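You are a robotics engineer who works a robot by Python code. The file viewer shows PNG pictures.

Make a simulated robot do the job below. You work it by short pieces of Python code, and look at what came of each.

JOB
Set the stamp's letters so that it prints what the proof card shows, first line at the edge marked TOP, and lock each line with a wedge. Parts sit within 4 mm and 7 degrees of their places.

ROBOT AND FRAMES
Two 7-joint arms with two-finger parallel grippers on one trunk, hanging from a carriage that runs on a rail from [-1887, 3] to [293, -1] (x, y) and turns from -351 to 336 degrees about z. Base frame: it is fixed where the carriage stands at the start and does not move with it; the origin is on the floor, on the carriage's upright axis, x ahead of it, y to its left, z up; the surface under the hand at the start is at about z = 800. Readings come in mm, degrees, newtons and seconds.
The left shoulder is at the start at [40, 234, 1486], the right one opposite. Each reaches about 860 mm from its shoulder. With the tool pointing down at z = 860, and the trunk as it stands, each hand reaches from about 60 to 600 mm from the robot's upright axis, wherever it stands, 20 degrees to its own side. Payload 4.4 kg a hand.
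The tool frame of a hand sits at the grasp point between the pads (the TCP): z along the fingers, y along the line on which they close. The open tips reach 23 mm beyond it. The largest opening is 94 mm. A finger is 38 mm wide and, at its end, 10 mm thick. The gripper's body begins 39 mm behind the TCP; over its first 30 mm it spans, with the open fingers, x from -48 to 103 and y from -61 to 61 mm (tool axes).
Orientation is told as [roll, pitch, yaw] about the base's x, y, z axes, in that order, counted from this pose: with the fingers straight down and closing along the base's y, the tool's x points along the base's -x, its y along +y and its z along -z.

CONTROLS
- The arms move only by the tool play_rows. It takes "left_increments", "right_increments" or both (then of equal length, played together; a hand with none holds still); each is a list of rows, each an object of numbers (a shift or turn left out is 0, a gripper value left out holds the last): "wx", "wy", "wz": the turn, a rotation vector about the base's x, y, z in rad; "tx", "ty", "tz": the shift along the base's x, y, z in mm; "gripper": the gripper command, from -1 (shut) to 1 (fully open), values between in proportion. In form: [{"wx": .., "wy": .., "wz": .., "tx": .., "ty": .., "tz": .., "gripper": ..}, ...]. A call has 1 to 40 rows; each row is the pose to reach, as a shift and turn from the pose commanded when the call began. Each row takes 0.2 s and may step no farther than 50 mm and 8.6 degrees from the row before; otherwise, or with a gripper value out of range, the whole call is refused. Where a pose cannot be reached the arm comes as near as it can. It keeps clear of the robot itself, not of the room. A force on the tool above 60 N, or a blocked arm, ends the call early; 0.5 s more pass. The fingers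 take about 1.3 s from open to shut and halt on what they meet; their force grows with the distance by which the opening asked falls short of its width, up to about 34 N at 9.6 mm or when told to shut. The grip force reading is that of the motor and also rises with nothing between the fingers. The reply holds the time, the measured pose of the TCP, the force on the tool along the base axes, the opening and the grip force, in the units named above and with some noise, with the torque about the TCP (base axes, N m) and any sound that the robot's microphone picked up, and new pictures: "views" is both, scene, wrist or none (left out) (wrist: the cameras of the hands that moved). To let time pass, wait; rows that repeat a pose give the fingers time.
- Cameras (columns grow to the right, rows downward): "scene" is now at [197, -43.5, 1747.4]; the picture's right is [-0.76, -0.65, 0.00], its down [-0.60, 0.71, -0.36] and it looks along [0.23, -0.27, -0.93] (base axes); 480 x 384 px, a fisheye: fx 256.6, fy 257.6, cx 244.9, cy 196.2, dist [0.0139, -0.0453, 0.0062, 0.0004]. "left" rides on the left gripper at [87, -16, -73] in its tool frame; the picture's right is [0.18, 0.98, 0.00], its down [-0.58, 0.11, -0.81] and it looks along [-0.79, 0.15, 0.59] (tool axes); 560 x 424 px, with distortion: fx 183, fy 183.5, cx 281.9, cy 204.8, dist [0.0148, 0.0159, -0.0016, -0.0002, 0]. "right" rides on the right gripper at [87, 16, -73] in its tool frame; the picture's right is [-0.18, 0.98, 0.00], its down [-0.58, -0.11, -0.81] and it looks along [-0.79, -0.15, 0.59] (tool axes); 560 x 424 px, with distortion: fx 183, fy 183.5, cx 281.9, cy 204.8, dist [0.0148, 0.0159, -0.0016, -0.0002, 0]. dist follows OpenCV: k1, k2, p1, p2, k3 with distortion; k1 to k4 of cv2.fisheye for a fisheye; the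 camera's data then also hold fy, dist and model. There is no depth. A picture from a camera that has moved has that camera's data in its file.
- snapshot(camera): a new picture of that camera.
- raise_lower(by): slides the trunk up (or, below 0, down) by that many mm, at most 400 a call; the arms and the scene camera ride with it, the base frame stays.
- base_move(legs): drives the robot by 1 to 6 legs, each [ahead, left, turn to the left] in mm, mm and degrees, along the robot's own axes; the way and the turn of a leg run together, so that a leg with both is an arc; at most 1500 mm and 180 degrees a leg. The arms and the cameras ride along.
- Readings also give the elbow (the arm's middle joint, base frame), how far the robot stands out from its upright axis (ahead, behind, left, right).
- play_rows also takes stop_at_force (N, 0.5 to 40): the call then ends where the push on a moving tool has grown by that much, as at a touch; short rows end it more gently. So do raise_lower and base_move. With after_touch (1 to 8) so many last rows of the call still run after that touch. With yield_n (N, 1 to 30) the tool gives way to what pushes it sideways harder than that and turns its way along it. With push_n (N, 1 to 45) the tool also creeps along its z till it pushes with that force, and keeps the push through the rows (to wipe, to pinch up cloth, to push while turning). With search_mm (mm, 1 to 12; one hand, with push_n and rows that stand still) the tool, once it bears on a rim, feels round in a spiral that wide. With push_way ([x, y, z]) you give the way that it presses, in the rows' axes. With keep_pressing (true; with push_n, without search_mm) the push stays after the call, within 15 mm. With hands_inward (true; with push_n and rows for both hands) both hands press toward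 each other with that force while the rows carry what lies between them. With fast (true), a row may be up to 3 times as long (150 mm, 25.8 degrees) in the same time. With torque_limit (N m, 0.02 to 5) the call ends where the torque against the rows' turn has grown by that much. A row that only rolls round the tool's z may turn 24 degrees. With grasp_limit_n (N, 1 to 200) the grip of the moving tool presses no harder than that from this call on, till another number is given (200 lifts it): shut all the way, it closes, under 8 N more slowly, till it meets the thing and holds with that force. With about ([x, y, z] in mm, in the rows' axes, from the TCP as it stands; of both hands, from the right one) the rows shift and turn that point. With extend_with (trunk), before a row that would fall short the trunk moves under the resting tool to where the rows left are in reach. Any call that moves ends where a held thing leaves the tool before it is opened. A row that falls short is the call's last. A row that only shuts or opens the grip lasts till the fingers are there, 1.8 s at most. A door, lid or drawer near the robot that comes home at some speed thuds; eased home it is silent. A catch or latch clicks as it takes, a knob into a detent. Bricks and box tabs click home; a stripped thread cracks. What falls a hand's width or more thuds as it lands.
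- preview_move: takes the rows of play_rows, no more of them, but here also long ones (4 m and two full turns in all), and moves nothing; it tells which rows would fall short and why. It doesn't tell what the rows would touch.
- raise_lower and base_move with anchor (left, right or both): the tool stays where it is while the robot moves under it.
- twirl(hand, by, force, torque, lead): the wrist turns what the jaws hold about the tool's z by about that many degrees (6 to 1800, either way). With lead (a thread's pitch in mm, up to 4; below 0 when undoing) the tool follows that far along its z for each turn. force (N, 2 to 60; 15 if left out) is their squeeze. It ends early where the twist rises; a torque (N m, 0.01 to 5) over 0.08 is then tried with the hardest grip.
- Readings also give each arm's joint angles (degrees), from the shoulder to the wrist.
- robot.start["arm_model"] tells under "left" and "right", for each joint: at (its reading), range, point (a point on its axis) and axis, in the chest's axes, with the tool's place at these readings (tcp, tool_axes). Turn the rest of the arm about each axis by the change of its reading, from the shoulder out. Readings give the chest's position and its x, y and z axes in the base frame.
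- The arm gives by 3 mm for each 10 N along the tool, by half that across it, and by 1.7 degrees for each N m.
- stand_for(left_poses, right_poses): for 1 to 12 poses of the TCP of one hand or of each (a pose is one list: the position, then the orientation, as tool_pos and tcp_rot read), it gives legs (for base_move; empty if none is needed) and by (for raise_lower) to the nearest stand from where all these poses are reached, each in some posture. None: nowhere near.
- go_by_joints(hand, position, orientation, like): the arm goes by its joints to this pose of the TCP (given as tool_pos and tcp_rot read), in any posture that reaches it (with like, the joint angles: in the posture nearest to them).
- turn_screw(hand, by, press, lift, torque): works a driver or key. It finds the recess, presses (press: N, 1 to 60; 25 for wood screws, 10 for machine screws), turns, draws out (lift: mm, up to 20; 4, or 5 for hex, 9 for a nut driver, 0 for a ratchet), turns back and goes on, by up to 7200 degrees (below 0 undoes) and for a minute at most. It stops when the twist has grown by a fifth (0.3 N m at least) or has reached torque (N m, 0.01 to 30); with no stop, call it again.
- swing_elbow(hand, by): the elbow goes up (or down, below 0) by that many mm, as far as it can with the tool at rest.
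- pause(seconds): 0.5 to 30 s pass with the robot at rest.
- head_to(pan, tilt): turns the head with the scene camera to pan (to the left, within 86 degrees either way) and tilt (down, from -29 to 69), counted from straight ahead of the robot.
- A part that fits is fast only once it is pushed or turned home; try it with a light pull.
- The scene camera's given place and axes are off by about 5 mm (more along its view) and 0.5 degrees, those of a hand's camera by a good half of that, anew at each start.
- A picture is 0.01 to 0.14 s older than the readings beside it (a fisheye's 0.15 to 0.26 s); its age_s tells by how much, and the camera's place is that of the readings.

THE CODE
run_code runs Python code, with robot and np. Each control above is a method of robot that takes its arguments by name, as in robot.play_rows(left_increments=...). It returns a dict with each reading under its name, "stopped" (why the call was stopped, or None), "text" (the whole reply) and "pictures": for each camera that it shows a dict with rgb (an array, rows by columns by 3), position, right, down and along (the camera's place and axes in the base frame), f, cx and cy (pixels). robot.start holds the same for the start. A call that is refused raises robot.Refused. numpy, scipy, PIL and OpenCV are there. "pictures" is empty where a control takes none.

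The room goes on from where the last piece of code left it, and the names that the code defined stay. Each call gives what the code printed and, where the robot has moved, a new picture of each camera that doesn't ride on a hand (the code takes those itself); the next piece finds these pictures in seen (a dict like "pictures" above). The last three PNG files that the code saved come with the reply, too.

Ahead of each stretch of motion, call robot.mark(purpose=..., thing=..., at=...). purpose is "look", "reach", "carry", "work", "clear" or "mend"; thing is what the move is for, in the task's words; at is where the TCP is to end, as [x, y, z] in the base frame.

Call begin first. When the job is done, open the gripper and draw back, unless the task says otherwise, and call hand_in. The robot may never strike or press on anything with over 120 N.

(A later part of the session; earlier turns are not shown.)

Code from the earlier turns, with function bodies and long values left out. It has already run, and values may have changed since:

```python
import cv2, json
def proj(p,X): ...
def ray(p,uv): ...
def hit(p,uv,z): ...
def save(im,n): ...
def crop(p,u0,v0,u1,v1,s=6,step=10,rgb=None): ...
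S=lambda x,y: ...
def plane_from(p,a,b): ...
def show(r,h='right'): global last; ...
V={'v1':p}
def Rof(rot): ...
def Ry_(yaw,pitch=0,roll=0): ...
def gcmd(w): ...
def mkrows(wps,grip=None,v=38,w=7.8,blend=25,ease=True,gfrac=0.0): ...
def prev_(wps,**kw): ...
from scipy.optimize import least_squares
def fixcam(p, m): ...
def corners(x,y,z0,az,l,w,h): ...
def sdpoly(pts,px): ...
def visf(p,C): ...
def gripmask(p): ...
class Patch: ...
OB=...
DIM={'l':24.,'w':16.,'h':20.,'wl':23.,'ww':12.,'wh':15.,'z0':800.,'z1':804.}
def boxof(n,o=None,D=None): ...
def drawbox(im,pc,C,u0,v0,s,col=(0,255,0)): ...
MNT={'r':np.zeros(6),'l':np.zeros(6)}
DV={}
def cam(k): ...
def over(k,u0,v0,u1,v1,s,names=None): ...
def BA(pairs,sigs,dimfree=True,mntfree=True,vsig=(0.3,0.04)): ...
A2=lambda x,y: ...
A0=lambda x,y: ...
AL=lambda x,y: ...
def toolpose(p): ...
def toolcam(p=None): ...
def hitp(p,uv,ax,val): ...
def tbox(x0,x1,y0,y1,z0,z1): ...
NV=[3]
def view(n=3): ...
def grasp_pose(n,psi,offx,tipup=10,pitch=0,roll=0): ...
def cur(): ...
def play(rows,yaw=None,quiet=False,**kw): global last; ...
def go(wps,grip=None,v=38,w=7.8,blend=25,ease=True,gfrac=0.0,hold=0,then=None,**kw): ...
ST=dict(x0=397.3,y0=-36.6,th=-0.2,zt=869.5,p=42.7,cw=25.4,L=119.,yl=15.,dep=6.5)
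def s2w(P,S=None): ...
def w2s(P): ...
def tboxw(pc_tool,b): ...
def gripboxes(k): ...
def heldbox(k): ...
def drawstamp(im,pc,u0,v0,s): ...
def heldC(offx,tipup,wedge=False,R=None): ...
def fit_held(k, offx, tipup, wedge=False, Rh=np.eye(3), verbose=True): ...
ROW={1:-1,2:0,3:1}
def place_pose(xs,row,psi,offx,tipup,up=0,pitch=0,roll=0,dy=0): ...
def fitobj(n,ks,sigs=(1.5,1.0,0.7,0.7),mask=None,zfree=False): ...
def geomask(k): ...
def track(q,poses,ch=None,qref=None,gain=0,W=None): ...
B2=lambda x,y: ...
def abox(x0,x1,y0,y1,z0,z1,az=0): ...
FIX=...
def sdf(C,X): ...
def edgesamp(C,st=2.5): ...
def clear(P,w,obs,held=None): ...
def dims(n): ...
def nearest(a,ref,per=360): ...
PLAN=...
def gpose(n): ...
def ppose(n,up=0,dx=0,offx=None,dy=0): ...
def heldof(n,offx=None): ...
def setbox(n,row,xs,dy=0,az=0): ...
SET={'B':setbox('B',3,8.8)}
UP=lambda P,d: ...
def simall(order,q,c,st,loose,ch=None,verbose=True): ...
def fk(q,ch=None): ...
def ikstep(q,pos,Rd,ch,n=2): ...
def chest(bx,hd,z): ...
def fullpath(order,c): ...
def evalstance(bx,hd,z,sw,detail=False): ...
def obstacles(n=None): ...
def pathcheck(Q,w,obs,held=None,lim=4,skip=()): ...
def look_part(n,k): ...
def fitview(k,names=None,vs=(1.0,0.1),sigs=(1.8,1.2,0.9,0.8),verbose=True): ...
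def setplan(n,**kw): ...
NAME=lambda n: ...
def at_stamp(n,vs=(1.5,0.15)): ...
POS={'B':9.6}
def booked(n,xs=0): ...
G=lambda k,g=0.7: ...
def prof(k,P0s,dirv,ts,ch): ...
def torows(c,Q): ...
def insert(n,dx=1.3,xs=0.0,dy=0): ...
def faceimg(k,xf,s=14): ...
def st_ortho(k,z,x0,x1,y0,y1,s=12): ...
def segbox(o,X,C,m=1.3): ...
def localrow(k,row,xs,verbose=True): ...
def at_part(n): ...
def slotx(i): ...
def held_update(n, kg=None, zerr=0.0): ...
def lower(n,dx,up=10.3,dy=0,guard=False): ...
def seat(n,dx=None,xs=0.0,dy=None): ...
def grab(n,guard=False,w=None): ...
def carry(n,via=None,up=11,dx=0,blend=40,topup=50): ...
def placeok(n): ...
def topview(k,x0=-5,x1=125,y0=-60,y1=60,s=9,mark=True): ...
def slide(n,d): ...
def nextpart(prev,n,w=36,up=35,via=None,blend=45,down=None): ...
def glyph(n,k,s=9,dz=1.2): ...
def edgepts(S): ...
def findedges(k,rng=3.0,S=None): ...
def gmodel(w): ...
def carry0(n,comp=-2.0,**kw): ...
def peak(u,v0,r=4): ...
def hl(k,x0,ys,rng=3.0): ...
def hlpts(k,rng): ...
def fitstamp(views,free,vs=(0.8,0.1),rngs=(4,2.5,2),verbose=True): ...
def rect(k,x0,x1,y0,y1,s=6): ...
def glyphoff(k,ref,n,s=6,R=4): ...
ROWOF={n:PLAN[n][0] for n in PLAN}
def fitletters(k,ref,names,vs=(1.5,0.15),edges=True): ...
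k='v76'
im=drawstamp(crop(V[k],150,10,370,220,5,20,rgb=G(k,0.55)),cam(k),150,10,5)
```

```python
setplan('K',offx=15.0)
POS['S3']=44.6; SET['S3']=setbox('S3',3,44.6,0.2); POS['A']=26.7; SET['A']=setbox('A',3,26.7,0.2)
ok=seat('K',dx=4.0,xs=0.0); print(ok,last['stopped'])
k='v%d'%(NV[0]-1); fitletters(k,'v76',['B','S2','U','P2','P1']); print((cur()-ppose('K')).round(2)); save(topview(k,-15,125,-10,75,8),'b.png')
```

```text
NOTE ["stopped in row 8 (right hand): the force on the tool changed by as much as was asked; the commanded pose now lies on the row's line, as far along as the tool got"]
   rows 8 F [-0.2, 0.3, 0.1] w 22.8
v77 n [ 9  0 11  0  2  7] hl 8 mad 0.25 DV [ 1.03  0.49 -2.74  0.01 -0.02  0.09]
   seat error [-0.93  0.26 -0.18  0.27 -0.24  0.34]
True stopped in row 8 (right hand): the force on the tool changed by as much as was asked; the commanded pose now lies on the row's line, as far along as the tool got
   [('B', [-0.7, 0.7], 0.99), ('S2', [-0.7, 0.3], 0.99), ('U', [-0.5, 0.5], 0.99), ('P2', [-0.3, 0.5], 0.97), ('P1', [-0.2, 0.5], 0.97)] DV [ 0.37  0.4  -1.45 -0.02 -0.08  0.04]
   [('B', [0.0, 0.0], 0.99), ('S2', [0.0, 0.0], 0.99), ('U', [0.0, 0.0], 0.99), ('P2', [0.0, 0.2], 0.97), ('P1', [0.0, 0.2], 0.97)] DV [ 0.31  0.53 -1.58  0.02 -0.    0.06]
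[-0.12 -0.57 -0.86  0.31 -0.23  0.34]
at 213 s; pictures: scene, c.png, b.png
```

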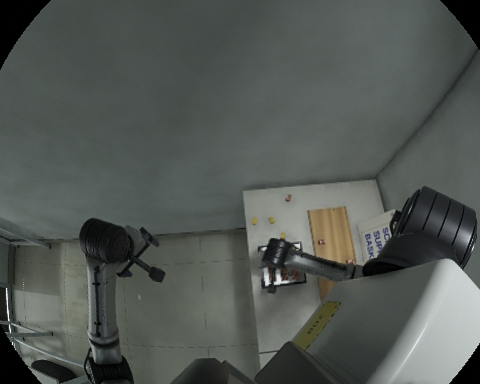

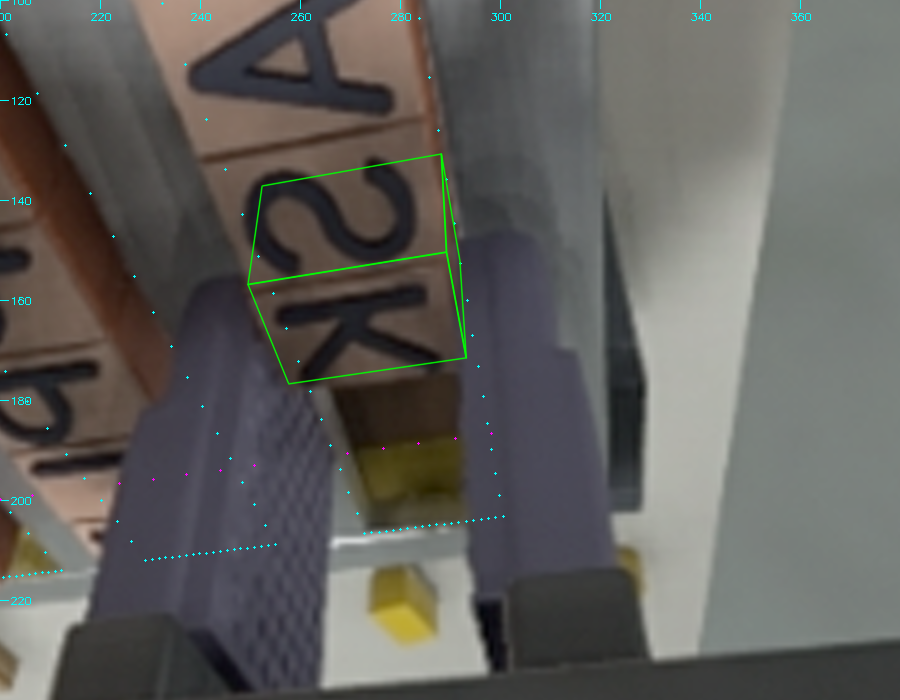

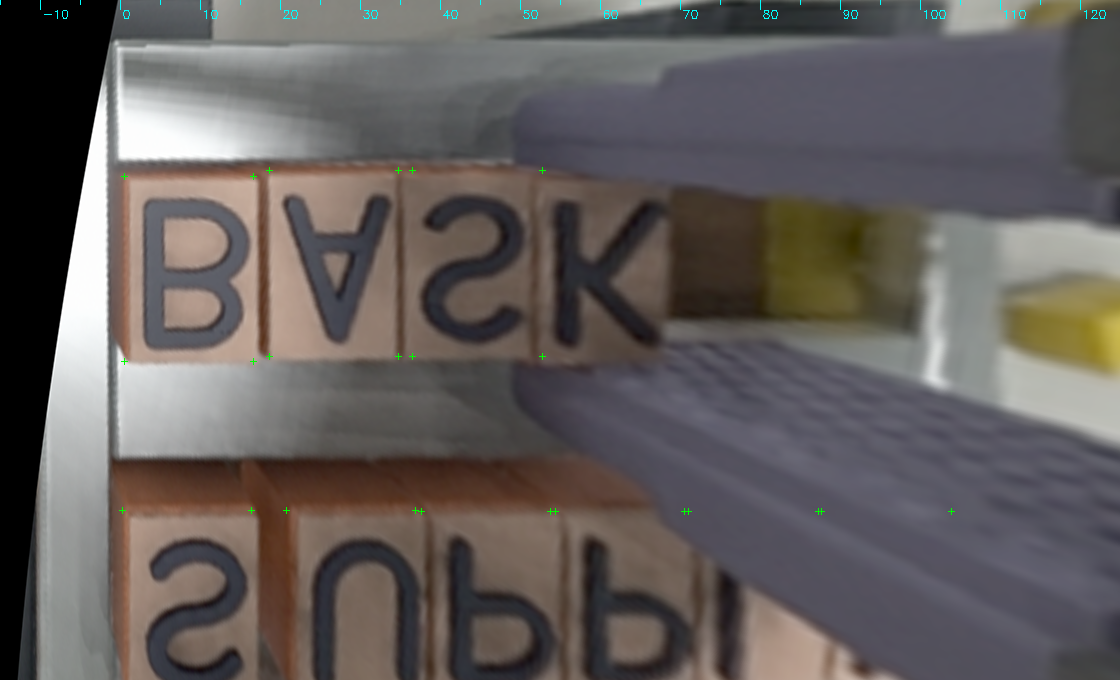

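```python
POS['S3']=43.0; SET['S3']=setbox('S3',3,43.0,0.2); POS['A']=26.2; SET['A']=setbox('A',3,26.2,0.2)
setplan('E',tu=12.0,offx=13.0)
n='E'; g=gpose(n); print(OB[n],g.round(1))
def clear2(P,w,obs,R=60):
    G_={n:(C,edgesamp(C)) for n,C in gmodel(w).items()}; Rm=Ry_(*P[3:]); out=[]
    for gn,(C,Sp) in G_.items():
        Sw=Sp@Rm.T+P[:3]
        for on,O in obs.items(): out.append((round(float(sdf(O,Sw).min()),1),gn,on))
    return sorted(out)
print(clear2(g,36,{'wallx':FIX['wallx']})[:3]); print(FIX['wallx'][:,0].min())
print([(float(a),b,c) for a,b,c in clear(ppose(n),23,obstacles(n))[:4]])
k=nextpart('K','E',w=36,down=0)
```

```text
[np.float64(728.7872280288109), np.float64(-106.1558314775688), np.float64(-28.969673188832367), 0] [733.3 -96.6 835.   61.   -6.    0. ]
[(2.4, 'wrist', 'wallx'), (10.8, 'body', 'wallx'), (26.9, 'f-2', 'wallx')]
798.0
[(1.2, 'f+0', 'frame'), (1.2, 'f-0', 'frame'), (9.3, 'f-0', 'L1'), (9.3, 'f-0', 'P1')]
   booked K 59.38 slot 59.39999999999999 dy -0.52
   path: rows 12 clear (np.float64(2.4), 'wrist', 'wallx', [733.0, -97.0, 870.0, 61.0, -6.0, 0.0]) elbow ymin -327 xmax 557 j2 margin 31
t 216.7 stop None | pos [733.8, -97.9, 867.4] rot [-0.2, -5.8, 61.0] F [0.4, 0.1, -0.6] w 36.1 g 0.0
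   q [-6.6, 39.0, -23.2, 74.4, 40.2, -51.1, -8.7] elbow [549.8, -307.3, 1226.8] out [495.0, 94.0, 406.0, 539.0] []
v78 DV [-0.29 -0.91  2.09  0.47 -0.27 -0.06] {'E': [0.5, -0.8, 1.1], 'W2': [-0.4, 2.4, -1.4], 'W3': [-0.3, 0.3, 1.0]}
   raw z 868.75 cur [735.03 -99.24 866.1   60.73  -5.3   -0.28] grasp [733.66 -97.36 834.98  62.13  -6.     0.  ] 
   clear [(2.3, 'wrist', 'wallx'), (8.5, 'f+0', 'table'), (8.5, 'f-0', 'table')]
at 217 s; pictures: scene, a.png
```

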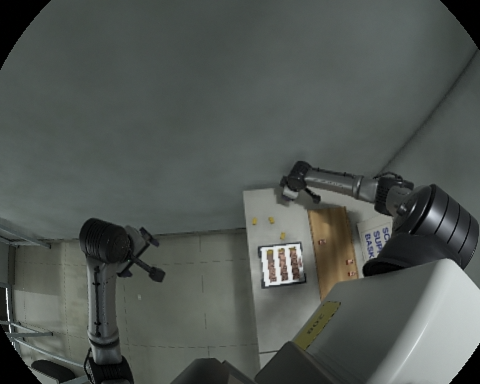

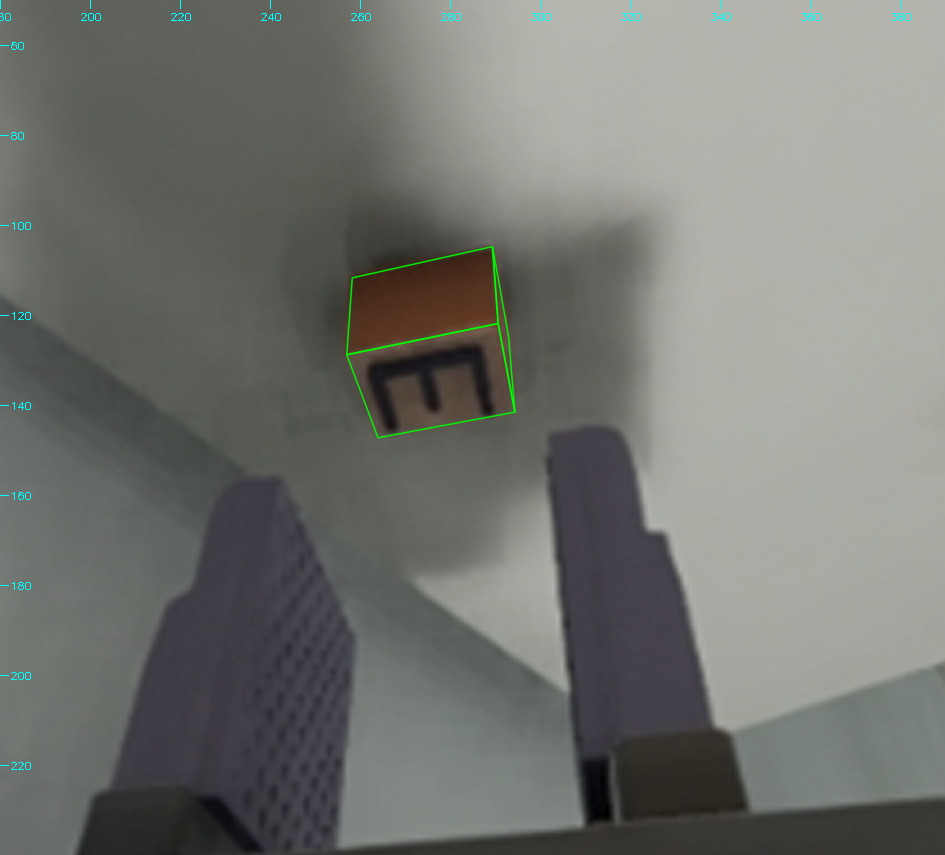

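```python
if grab('E'):
    k=carry0('E',comp=0.0,dx=5.0,up=11.5); print((cur()-ppose('E')).round(2),placeok('E'))
    fitletters(k,'v77',['A','S3','K','U','P2','P1']); print((cur()-ppose('E')).round(2))
    save(topview(k,-15,125,-10,75,8),'c.png')
```

```text
grasped w 23.2 g 20.2 at [-1.25  0.27  3.15  0.04 -0.51  0.11] ze 2.62
   in hand offx 12.32 (plan 13.00) tu 14.62
   path: rows 15 clear (np.float64(3.9), 'wrist', 'wallx', [732.0, -97.0, 843.0, 62.0, -7.0, 0.0]) elbow ymin -330 xmax 553 j2 margin 30
t 221.8 stop None | pos [489.3, 8.8, 911.0] rot [0.0, -5.9, -0.2] F [-0.2, 0.0, -0.5] w 23.2 g 20.5
   q [-26.4, 6.7, -15.5, 103.6, -6.5, -73.7, 62.8] elbow [322.9, -262.6, 1179.0] out [495.0, 170.0, 406.0, 331.0] []
v80 n [9 0 5 0 4 4] mad 0.42 DV [ 1.38 -0.06  0.82  0.    0.03  0.05]
held {'bot': [-2.32, 0.24], 'top': [-0.15, 0.23], 'left': [-0.01, 0.32]}
   cur [490.74   8.96 911.97  -0.07  -5.88   0.02] place [485.4    7.02 901.43  -0.19  -6.     0.  ]
[ 5.34  1.93 10.54  0.12  0.12  0.02] True
   [('A', [0.8, 0.2], 0.98), ('S3', [0.7, 0.3], 0.97), ('K', [0.5, 0.3], 0.93), ('U', [0.8, 0.7], 0.98), ('P2', [0.7, 0.8], 0.98), ('P1', [0.5, 0.8], 0.96)] DV [ 1.22  0.12 -0.58 -0.01 -0.04  0.04]
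   [('A', [0.0, 0.0], 0.98), ('S3', [-0.2, 0.0], 0.98), ('K', [0.0, 0.0], 0.94), ('U', [0.0, 0.0], 0.99), ('P2', [0.0, 0.0], 0.98), ('P1', [0.0, 0.2], 0.96)] DV [ 1.13  0.18 -0.54  0.01 -0.    0.07]
[ 4.25  1.81 11.42  0.09  0.13  0.02]
at 222 s; pictures: scene, b.png, c.png
```

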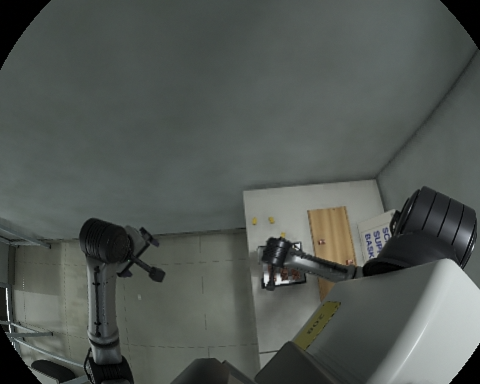

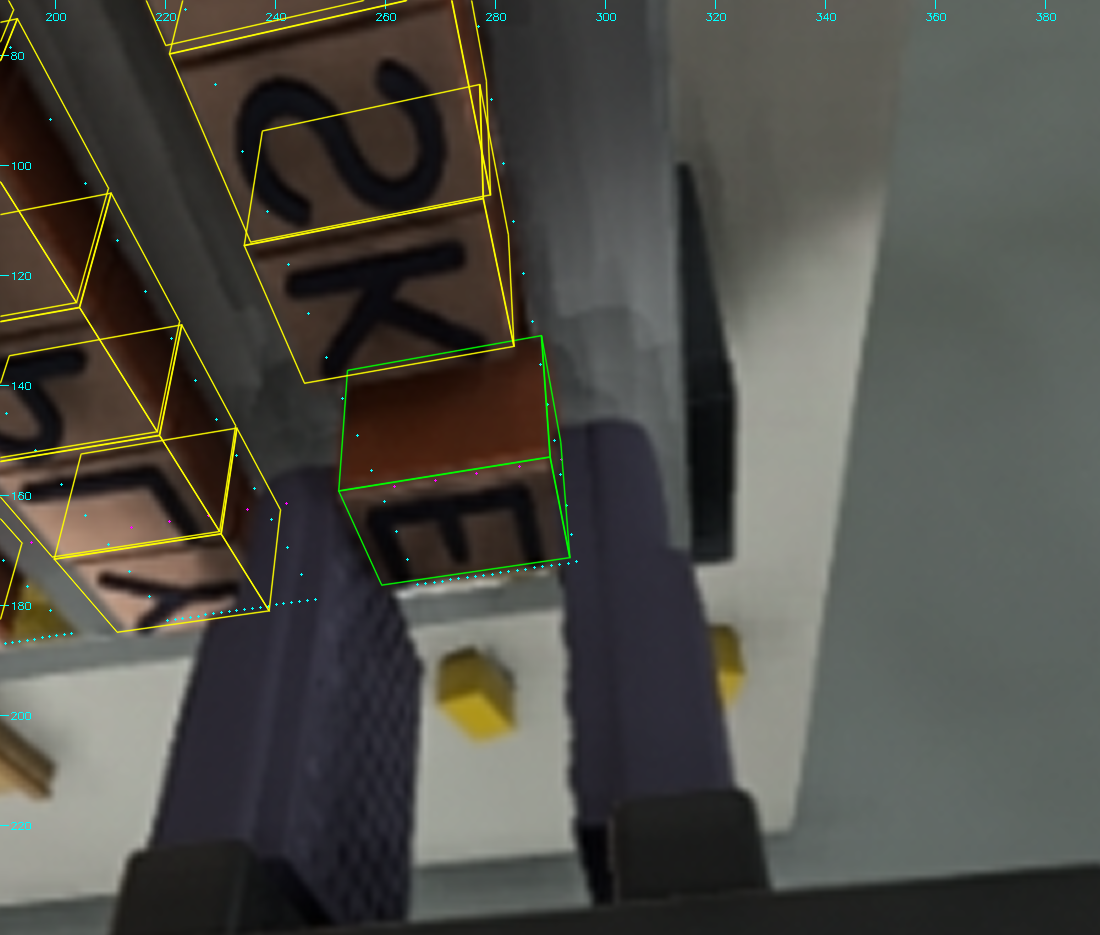

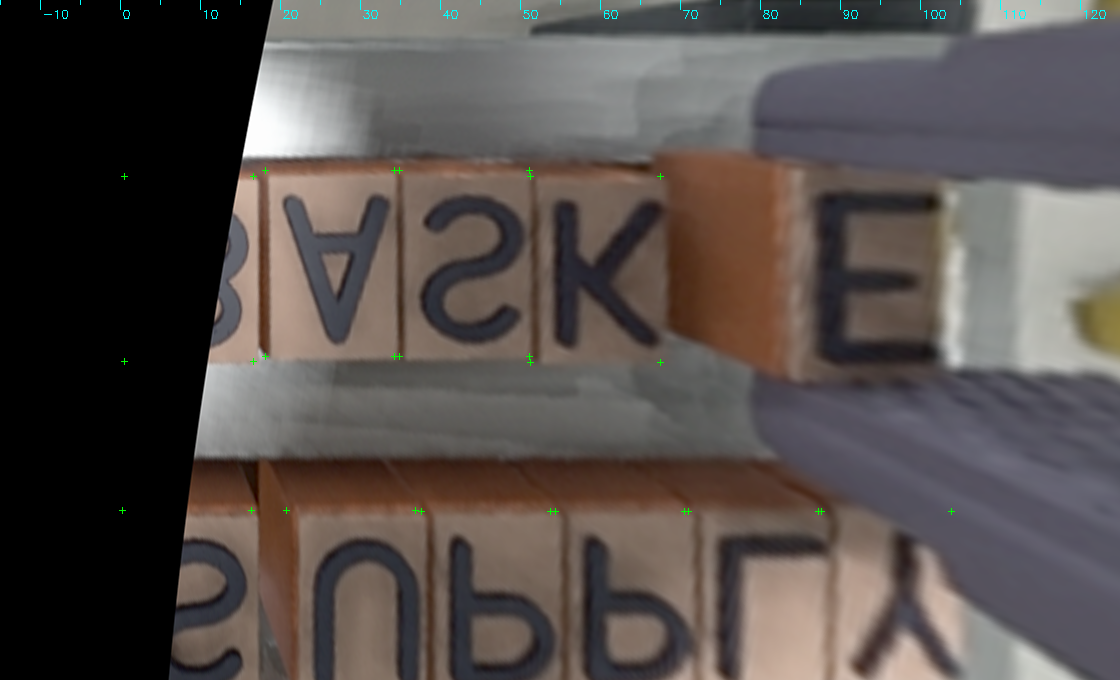

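```python
n='E'; held_update(n,zerr=13.3-PLAN[n][5]); print((cur()-ppose(n)).round(2))
ok=seat('E',dx=3.5,xs=0.0); print(ok,last['stopped'])
k='v%d'%(NV[0]-1); fitletters(k,'v80',['S3','U','P2','P1','L1']); print((cur()-ppose('E')).round(2)); save(topview(k,-15,125,-10,75,8),'b.png')
```

```text
in hand offx 13.36 (plan 12.32) tu 13.30
[ 3.22  1.81 12.64  0.09  0.13  0.02]
   NOTE ["stopped in row 8 (right hand): the force on the tool changed by as much as was asked; the commanded pose now lies on the row's line, as far along as the tool got"]
   rows 8 F [0.4, 0.7, 0.6] w 23.2
v81 n [13  0 12  0] mad 0.25 DV [ 0.77 -1.28  0.83  0.06  0.06  0.05]
   seat error [ 1.1  -1.93 -0.22  0.23  0.06  0.03]
True stopped in row 8 (right hand): the force on the tool changed by as much as was asked; the commanded pose now lies on the row's line, as far along as the tool got
   [('S3', [0.5, -1.2], 0.99), ('U', [0.8, -0.8], 0.99), ('P2', [0.5, -0.7], 0.98), ('P1', [0.5, -0.7], 0.98), ('L1', [0.3, -0.8], 0.98)] DV [ 1.97 -1.34 -0.64  0.04  0.    0.06]
   [('S3', [0.0, 0.0], 0.99), ('U', [0.0, 0.0], 0.99), ('P2', [0.0, 0.0], 0.99), ('P1', [0.0, 0.0], 0.98), ('L1', [0.0, -0.2], 0.98)] DV [ 2.   -1.41 -0.67  0.    0.01  0.03]
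[ 0.03 -0.6   0.55  0.2   0.01 -0.01]
at 224 s; pictures: scene, c.png, b.png
```

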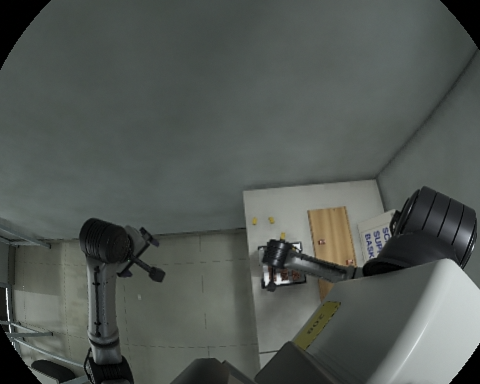

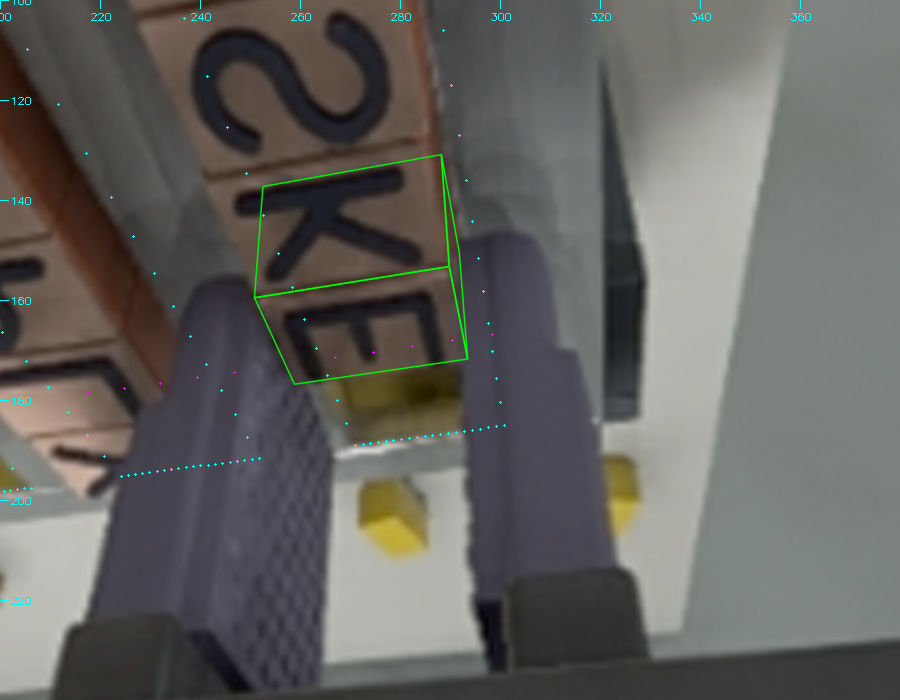

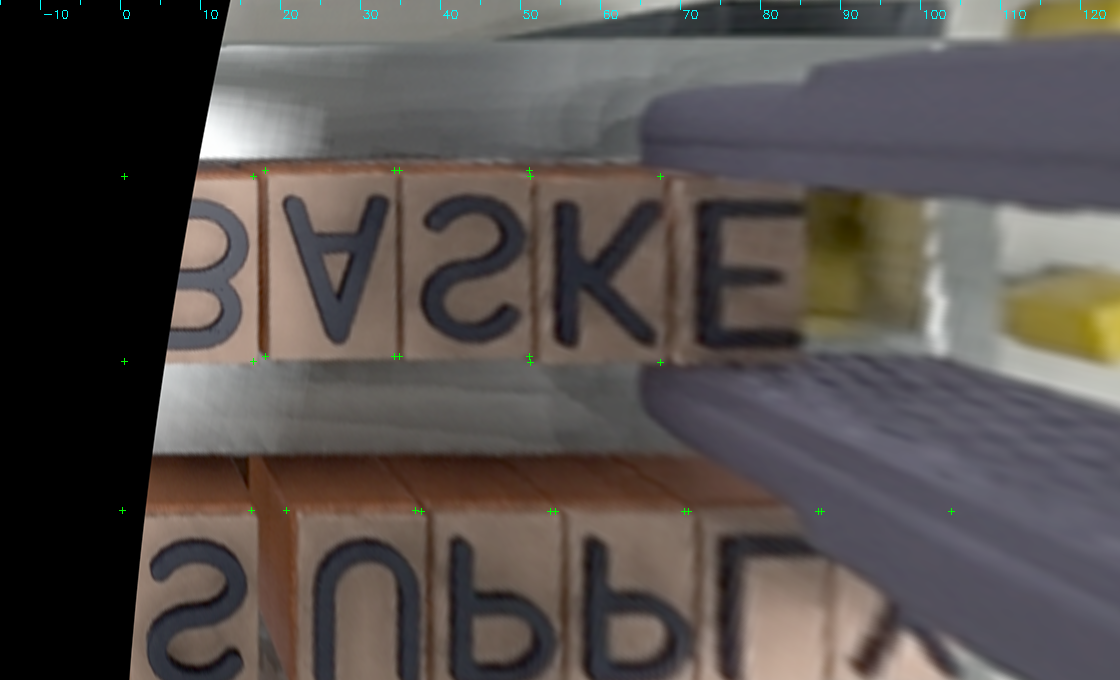

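```python
print(OB['T']); print(FIX['pens'].round(0))
n='T'; g=gpose(n); print(g.round(1)); print([(float(a),b,c) for a,b,c in clear(g,36,obstacles(n))[:4]])
Cc=gmodel(36)['cam']@Ry_(*g[3:]).T+g[:3]; print(Cc.round(0))
P=np.array([80,-180,830.]); L=[]
for k in V:
    try:
        c=cam(k); uv=proj(c,P[None])[0]
        if 20<uv[0]<V[k]['rgb'].shape[1]-20 and 20<uv[1]<V[k]['rgb'].shape[0]-20: L.append((round(float(np.linalg.norm(np.array(c['position'])-P))),k,uv.round(0).tolist(),np.round(c['position']).tolist()))
    except Exception as e: pass
L.sort()
for l in L[:10]: print(l)
ims=[]
for d,k,uv,_ in L[:1]+L[3:4]+L[-1:]:
    u,v=int(uv[0]),int(uv[1]); u0=max(u-70,0); v0=max(v-55,0)
    im=crop(V[k],u0,v0,u0+140,v0+110,5,20,rgb=G(k,0.7)); drawbox(im,cam(k),Cc,u0,v0,5); drawbox(im,cam(k),FIX['pens'],u0,v0,5,(255,0,0)); ims.append(im)
for im,f in zip(ims,'abc'): save(im,f+'.png')
```

```text
[np.float64(189.19567752852626), np.float64(-132.06846232772895), np.float64(115.69152141472205), 0]
[[ -60. -275.  798.]
 [  95. -275.  798.]
 [  95. -115.  798.]
 [ -60. -115.  798.]
 [ -60. -275.  960.]
 [  95. -275.  960.]
 [  95. -115.  960.]
 [ -60. -115.  960.]]
[ 178.2 -136.6  833.3   25.7    0.     0. ]
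[(-30.6, 'cam', 'pens'), (8.8, 'f+0', 'table'), (8.8, 'f-0', 'table'), (16.5, 'wrist', 'pens')]
[[ 119. -170.  886.]
 [ 100. -132.  886.]
 [  64. -149.  886.]
 [  83. -187.  886.]
 [ 119. -170.  928.]
 [ 100. -132.  928.]
 [  64. -149.  928.]
 [  83. -187.  928.]]
(253, 'v11', [374.0, 294.0], [316.0, -184.0, 922.0])
(263, 'v30', [521.0, 224.0], [284.0, -324.0, 913.0])
(268, 'v10', [364.0, 265.0], [315.0, -185.0, 958.0])
(271, 'v29', [485.0, 193.0], [279.0, -321.0, 948.0])
(318, 'v20', [451.0, 268.0], [388.0, -209.0, 902.0])
(326, 'v19', [438.0, 244.0], [387.0, -208.0, 936.0])
(339, 'v25', [461.0, 272.0], [407.0, -128.0, 902.0])
(352, 'v24', [430.0, 250.0], [411.0, -126.0, 936.0])
(444, 'v15', [355.0, 292.0], [493.0, -321.0, 911.0])
(462, 'v14', [344.0, 276.0], [502.0, -327.0, 949.0])
at 224 s; pictures: a.png, b.png, c.png
```

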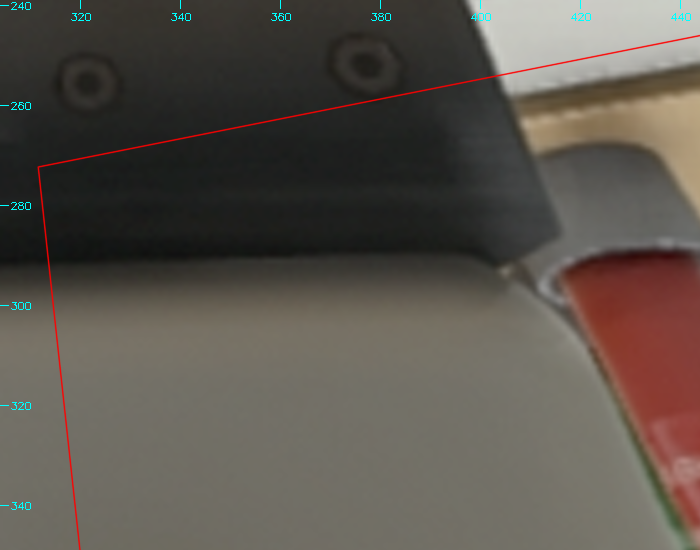

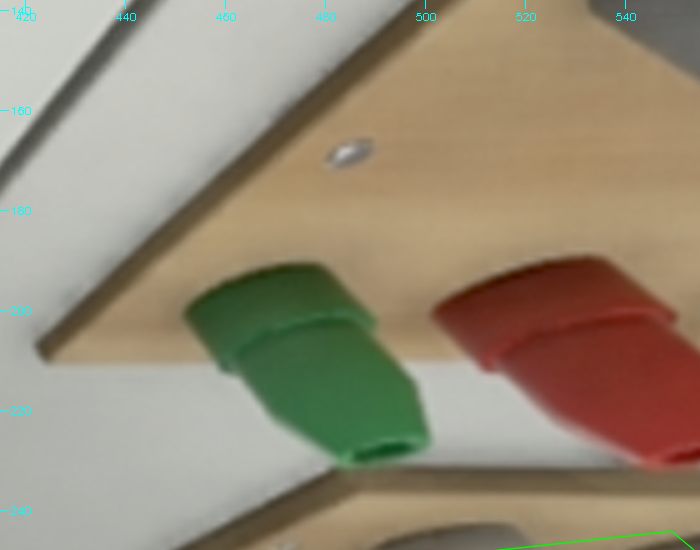

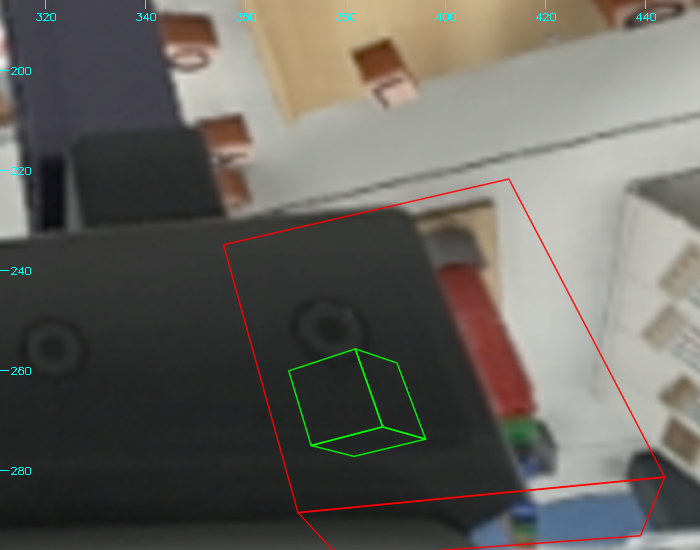

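```python
for k,f in (('v29','a'),('v24','b'),('v19','c')):
    im=crop(V[k],340,100,560,380,4,20,rgb=G(k,0.8)); drawbox(im,cam(k),Cc,340,100,4); save(im,f+'.png')
```

```text
at 224 s; pictures: a.png, b.png, c.png
```

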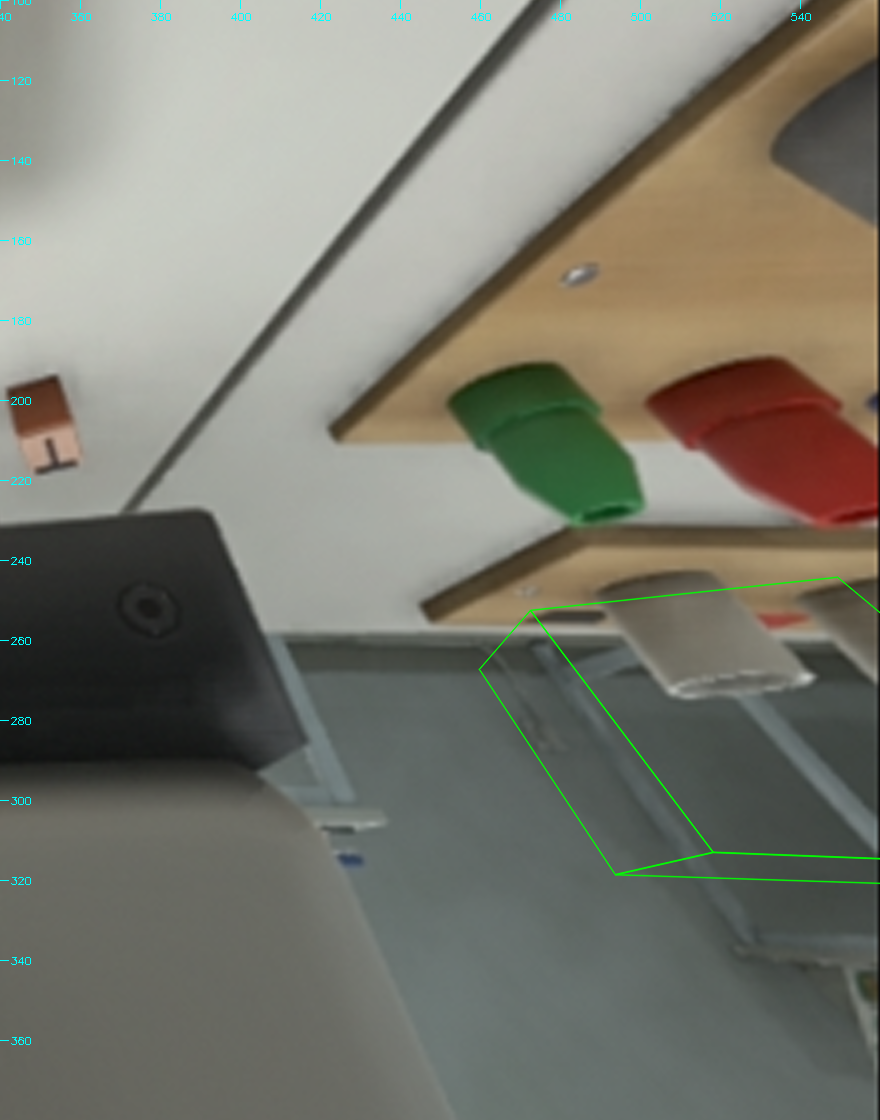

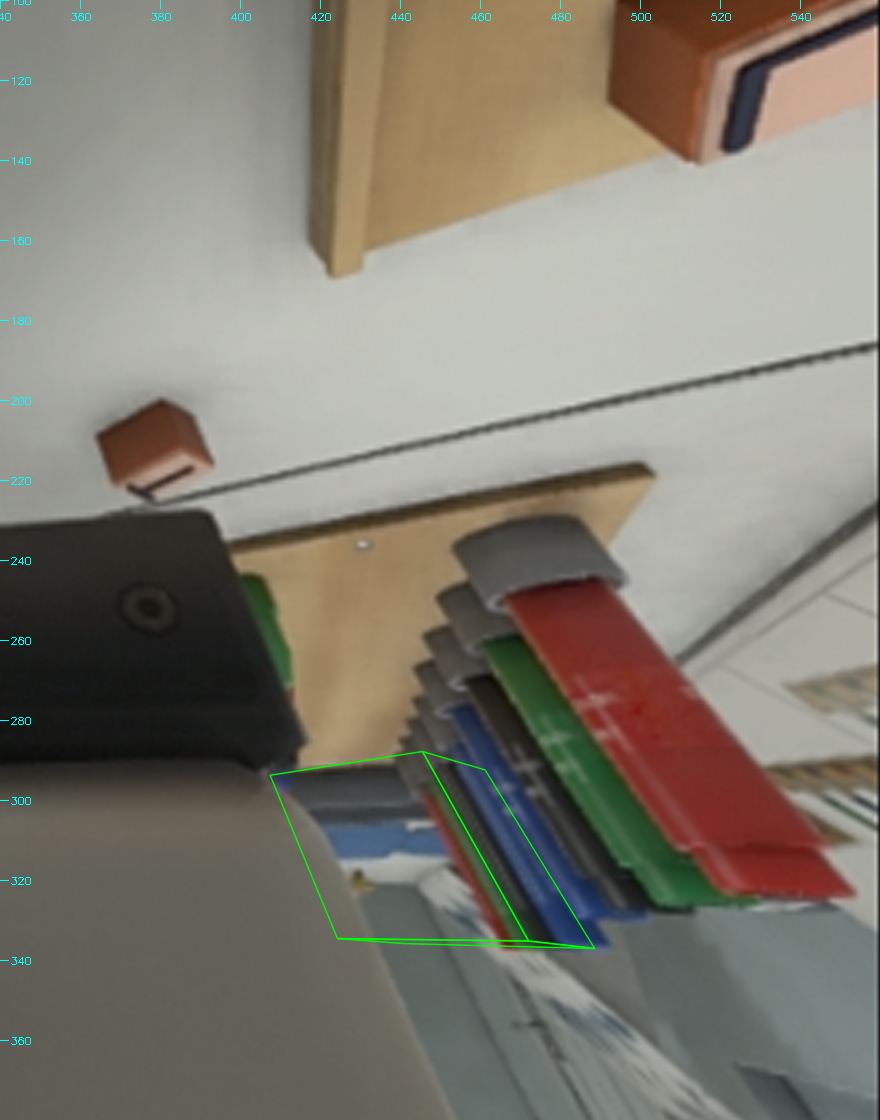

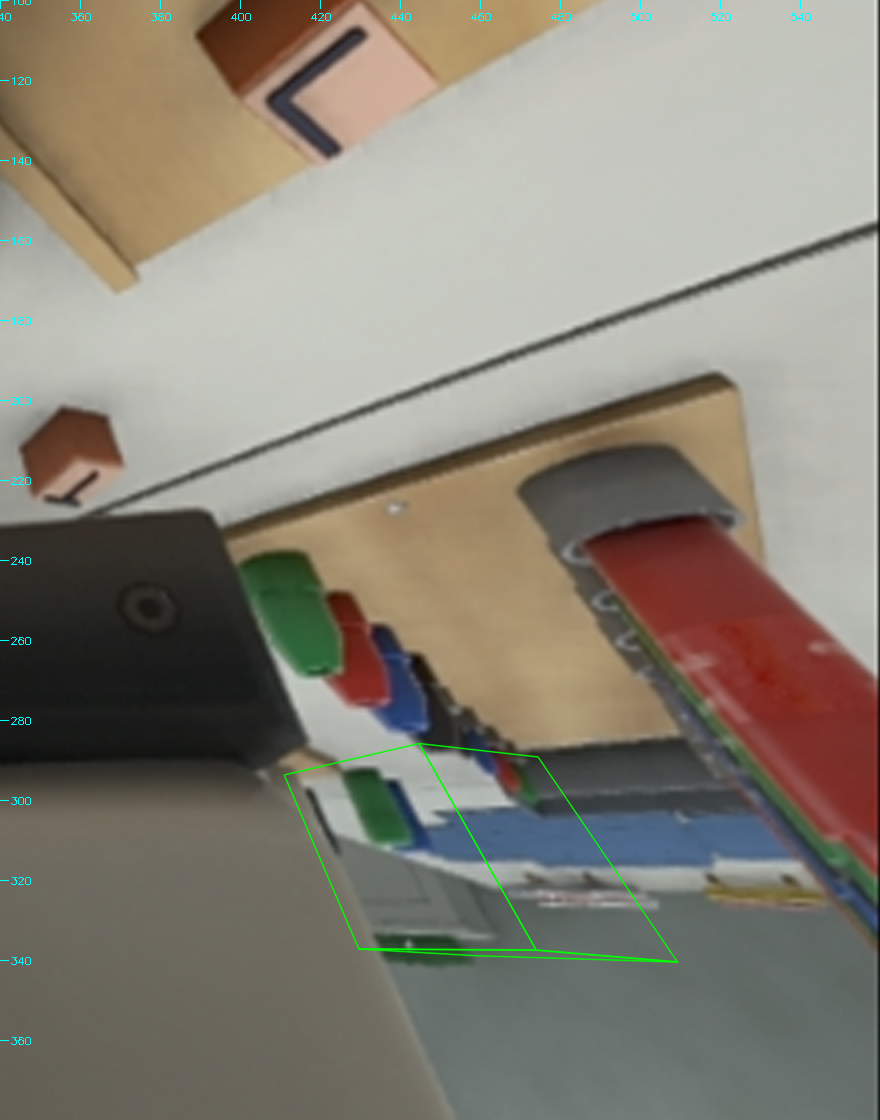

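```python
def tri(obs):
    A=np.zeros((3,3)); b=np.zeros(3)
    for k,uv in obs:
        c=cam(k); d=ray(c,[uv])[0]; d/=np.linalg.norm(d); M=np.eye(3)-np.outer(d,d); A+=M; b+=M@np.asarray(c['position'])
    return np.linalg.solve(A,b)
print('cap top',tri([('v29',[492,228]),('v19',[421,267])]).round(0))
print('marker socket rim',tri([('v24',[479,248]),('v19',[503,235])]).round(0), hit(cam('v24'),[[472,235]],808).round(0))
FIX.pop('pens')
I0=(np.zeros(3),np.eye(3))
FIX['caps']=tboxw(I0,(-300,80,-175,-125,798,856)); FIX['markers']=tboxw(I0,(-300,82,-280,-225,798,960))
print([(float(a),b,c) for a,b,c in clear(g,36,obstacles('T'))[:4]], clear2(g,36,{a:FIX[a] for a in('caps','markers')})[:3])
```

```text
cap top [  58. -146.  849.]
marker socket rim [  56. -236.  830.] [[  48. -241.  808.]]
[(8.8, 'f+0', 'table'), (8.8, 'f-0', 'table')] [(30.3, 'cam', 'caps'), (37.9, 'cam', 'markers'), (58.8, 'body', 'caps')]
at 224 s; pictures: none, as the robot has not moved
```

```python
setplan('T',tu=11.8,offx=-11.9)
k=nextpart('E','T',w=36,down=0.4)
```

```text
booked E 76.33 slot 76.3 dy -0.64
   path: rows 13 clear (np.float64(4.3), 'f+0', 'K', [486.0, 6.0, 904.0, 0.0, -6.0, -0.0]) elbow ymin -359 xmax 323 j1 margin 14
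t 227.9 stop None | pos [176.4, -136.6, 865.5] rot [-0.2, -0.3, 25.5] F [-0.4, 0.4, 0.1] w 36.0 g 0.1
   q [-52.3, 4.9, -33.5, 88.6, -33.9, -45.3, 69.3] elbow [208.5, -345.1, 1278.1] out [495.0, 322.0, 406.0, 321.0] []
v82 DV [ 0.79  0.08 -1.44 -0.03 -0.05 -0.09] {'G': [0.7, 1.4, 1.9], 'T': [0.5, -1.2, -0.3]}
   raw z 867.22 cur [ 176.04 -137.04  868.18   25.57   -0.32   -0.29] grasp [ 178.71 -137.74  833.54   25.37    0.      0.  ] 
   clear [(9.0, 'f+0', 'table'), (9.0, 'f-0', 'table')]
at 228 s; pictures: scene, a.png
```

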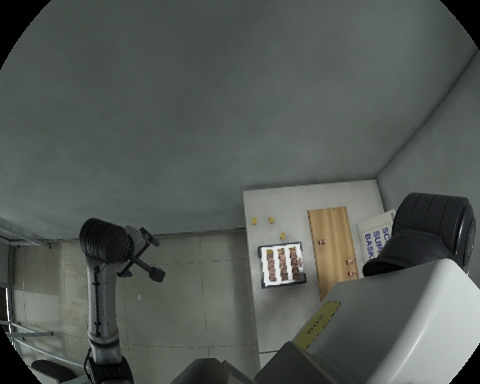

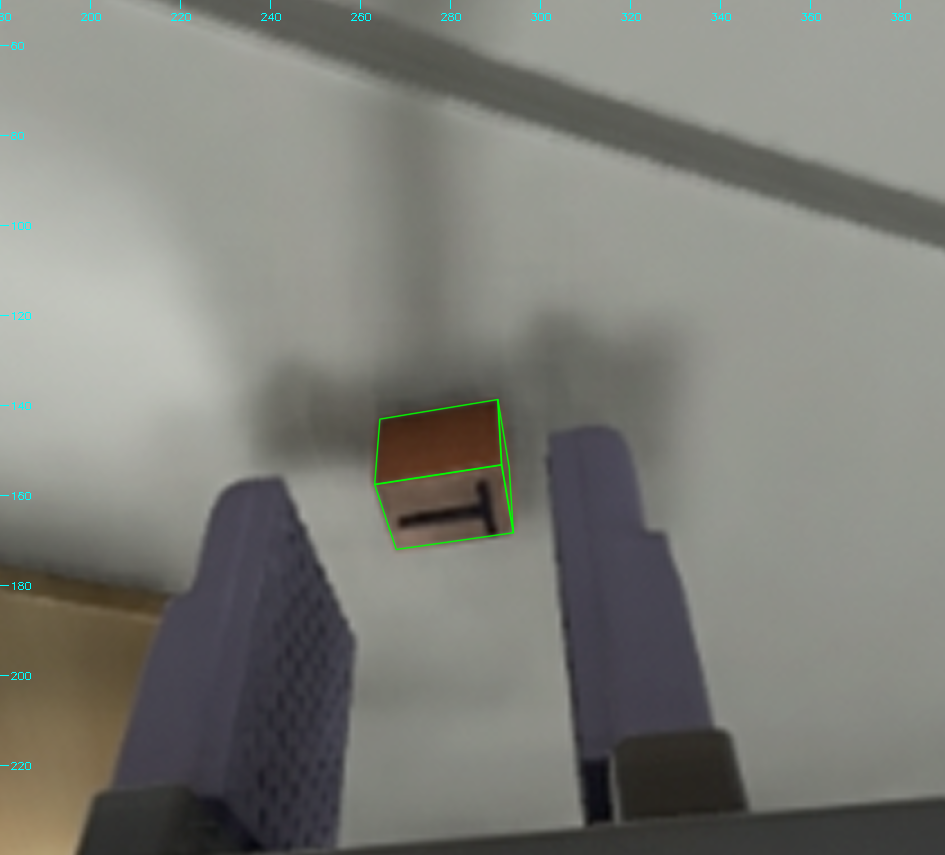

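```python
if grab('T'):
    k=carry('T',dx=5.0,up=11.5); print((cur()-ppose('T')).round(2),placeok('T'))
    save(topview(k,-15,135,-75,75,7),'c.png')
```

```text
grasped w 23.3 g 20.0 at [ 2.95 -0.95  0.01  0.12  0.01  0.08] ze -0.28
   in hand offx -10.66 (plan -11.90) tu 11.52
   path: rows 26 clear (np.float64(4.2), 'held', 'frame', [508.0, 5.0, 909.0, 180.0, 0.0, 0.0]) elbow ymin -374 xmax 607 j1 margin 15
t 235.3 stop None | pos [508.3, 6.6, 907.3] rot [0.3, 0.0, 179.6] F [-0.2, 0.4, 0.1] w 23.0 g 20.5
   q [9.1, 41.5, -72.6, 101.5, 22.4, -65.6, -69.0] elbow [598.7, -265.6, 1230.6] out [495.0, 94.0, 406.0, 537.0] []
v84 n [29  0 32  0 12 12  0 30] mad 0.31 DV [ 0.72 -0.19 -0.63 -0.08 -0.09 -0.09]
held {'bot': [-0.66, 0.06], 'top': [0.0, 0.28], 'left': [0.29, 0.25]}
   cur [508.4    5.11 907.81 179.53  -0.     0.05] place [503.11   5.67 897.17 179.81   0.     0.  ]
[ 5.29 -0.55 10.64 -0.28 -0.    0.05] True
at 235 s; pictures: scene, b.png, c.png
```

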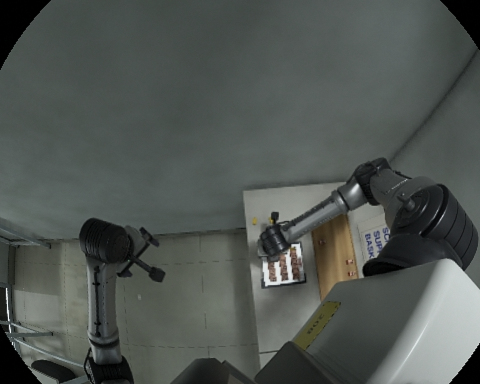

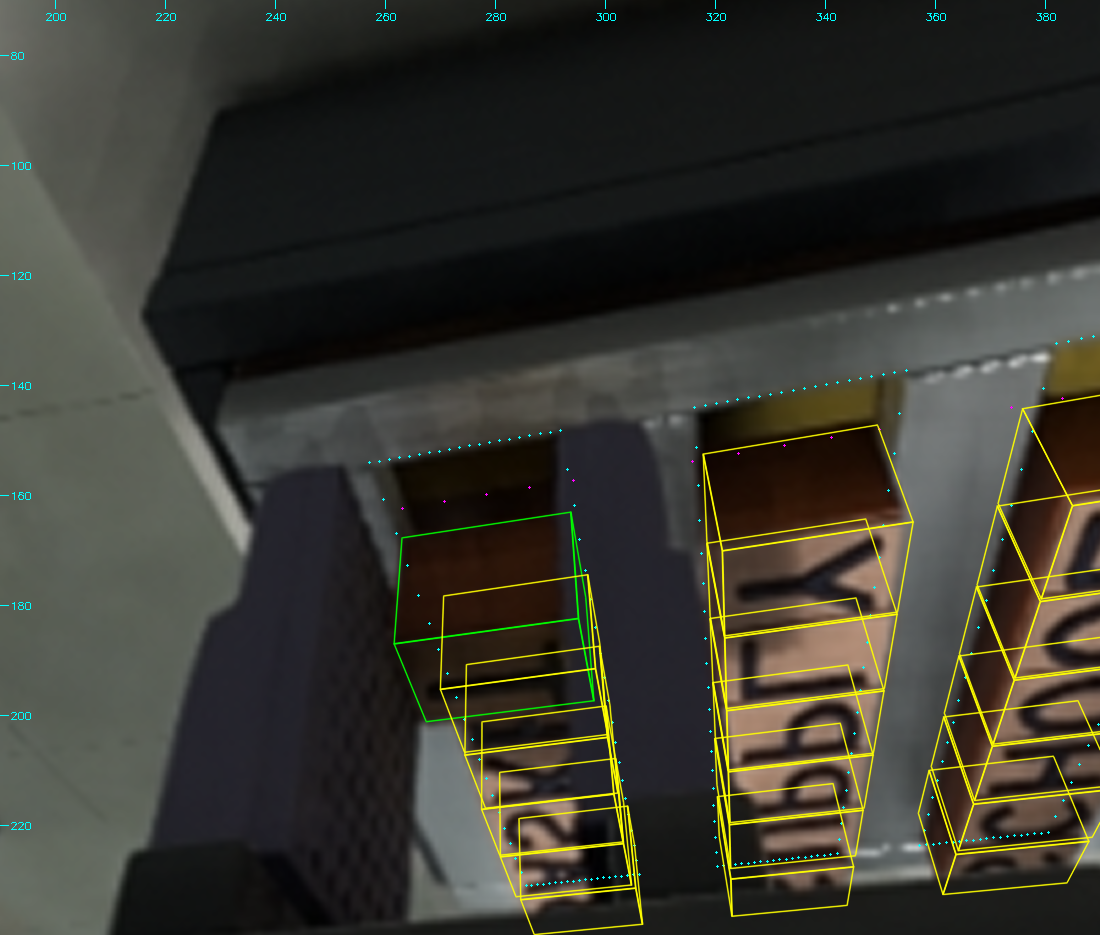

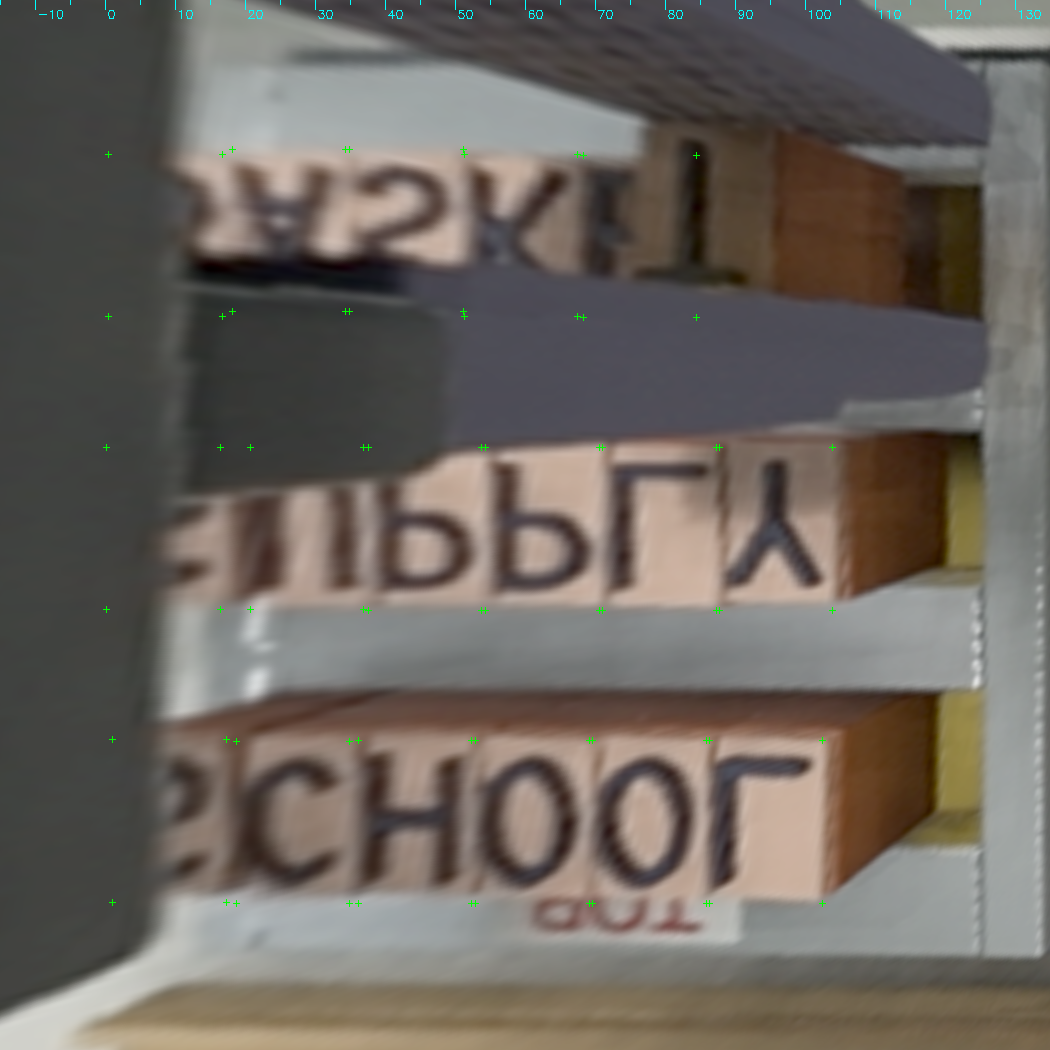

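```python
ok=seat('T',dx=4.0,xs=-0.4); print(ok,last['stopped'])
k='v%d'%(NV[0]-1); save(topview(k,-15,135,-75,75,7),'b.png')
```

```text
rows 8 F [1.5, -0.1, 1.1] w 23.0
v85 n [24  0 32  0 19  6  0 29] mad 0.38 DV [-1.02  0.57  0.46 -0.08  0.08 -0.18]
   seat error [-1.3   0.36 -1.4   0.41 -0.01  0.13]
True None
at 237 s; pictures: scene, c.png, b.png
```

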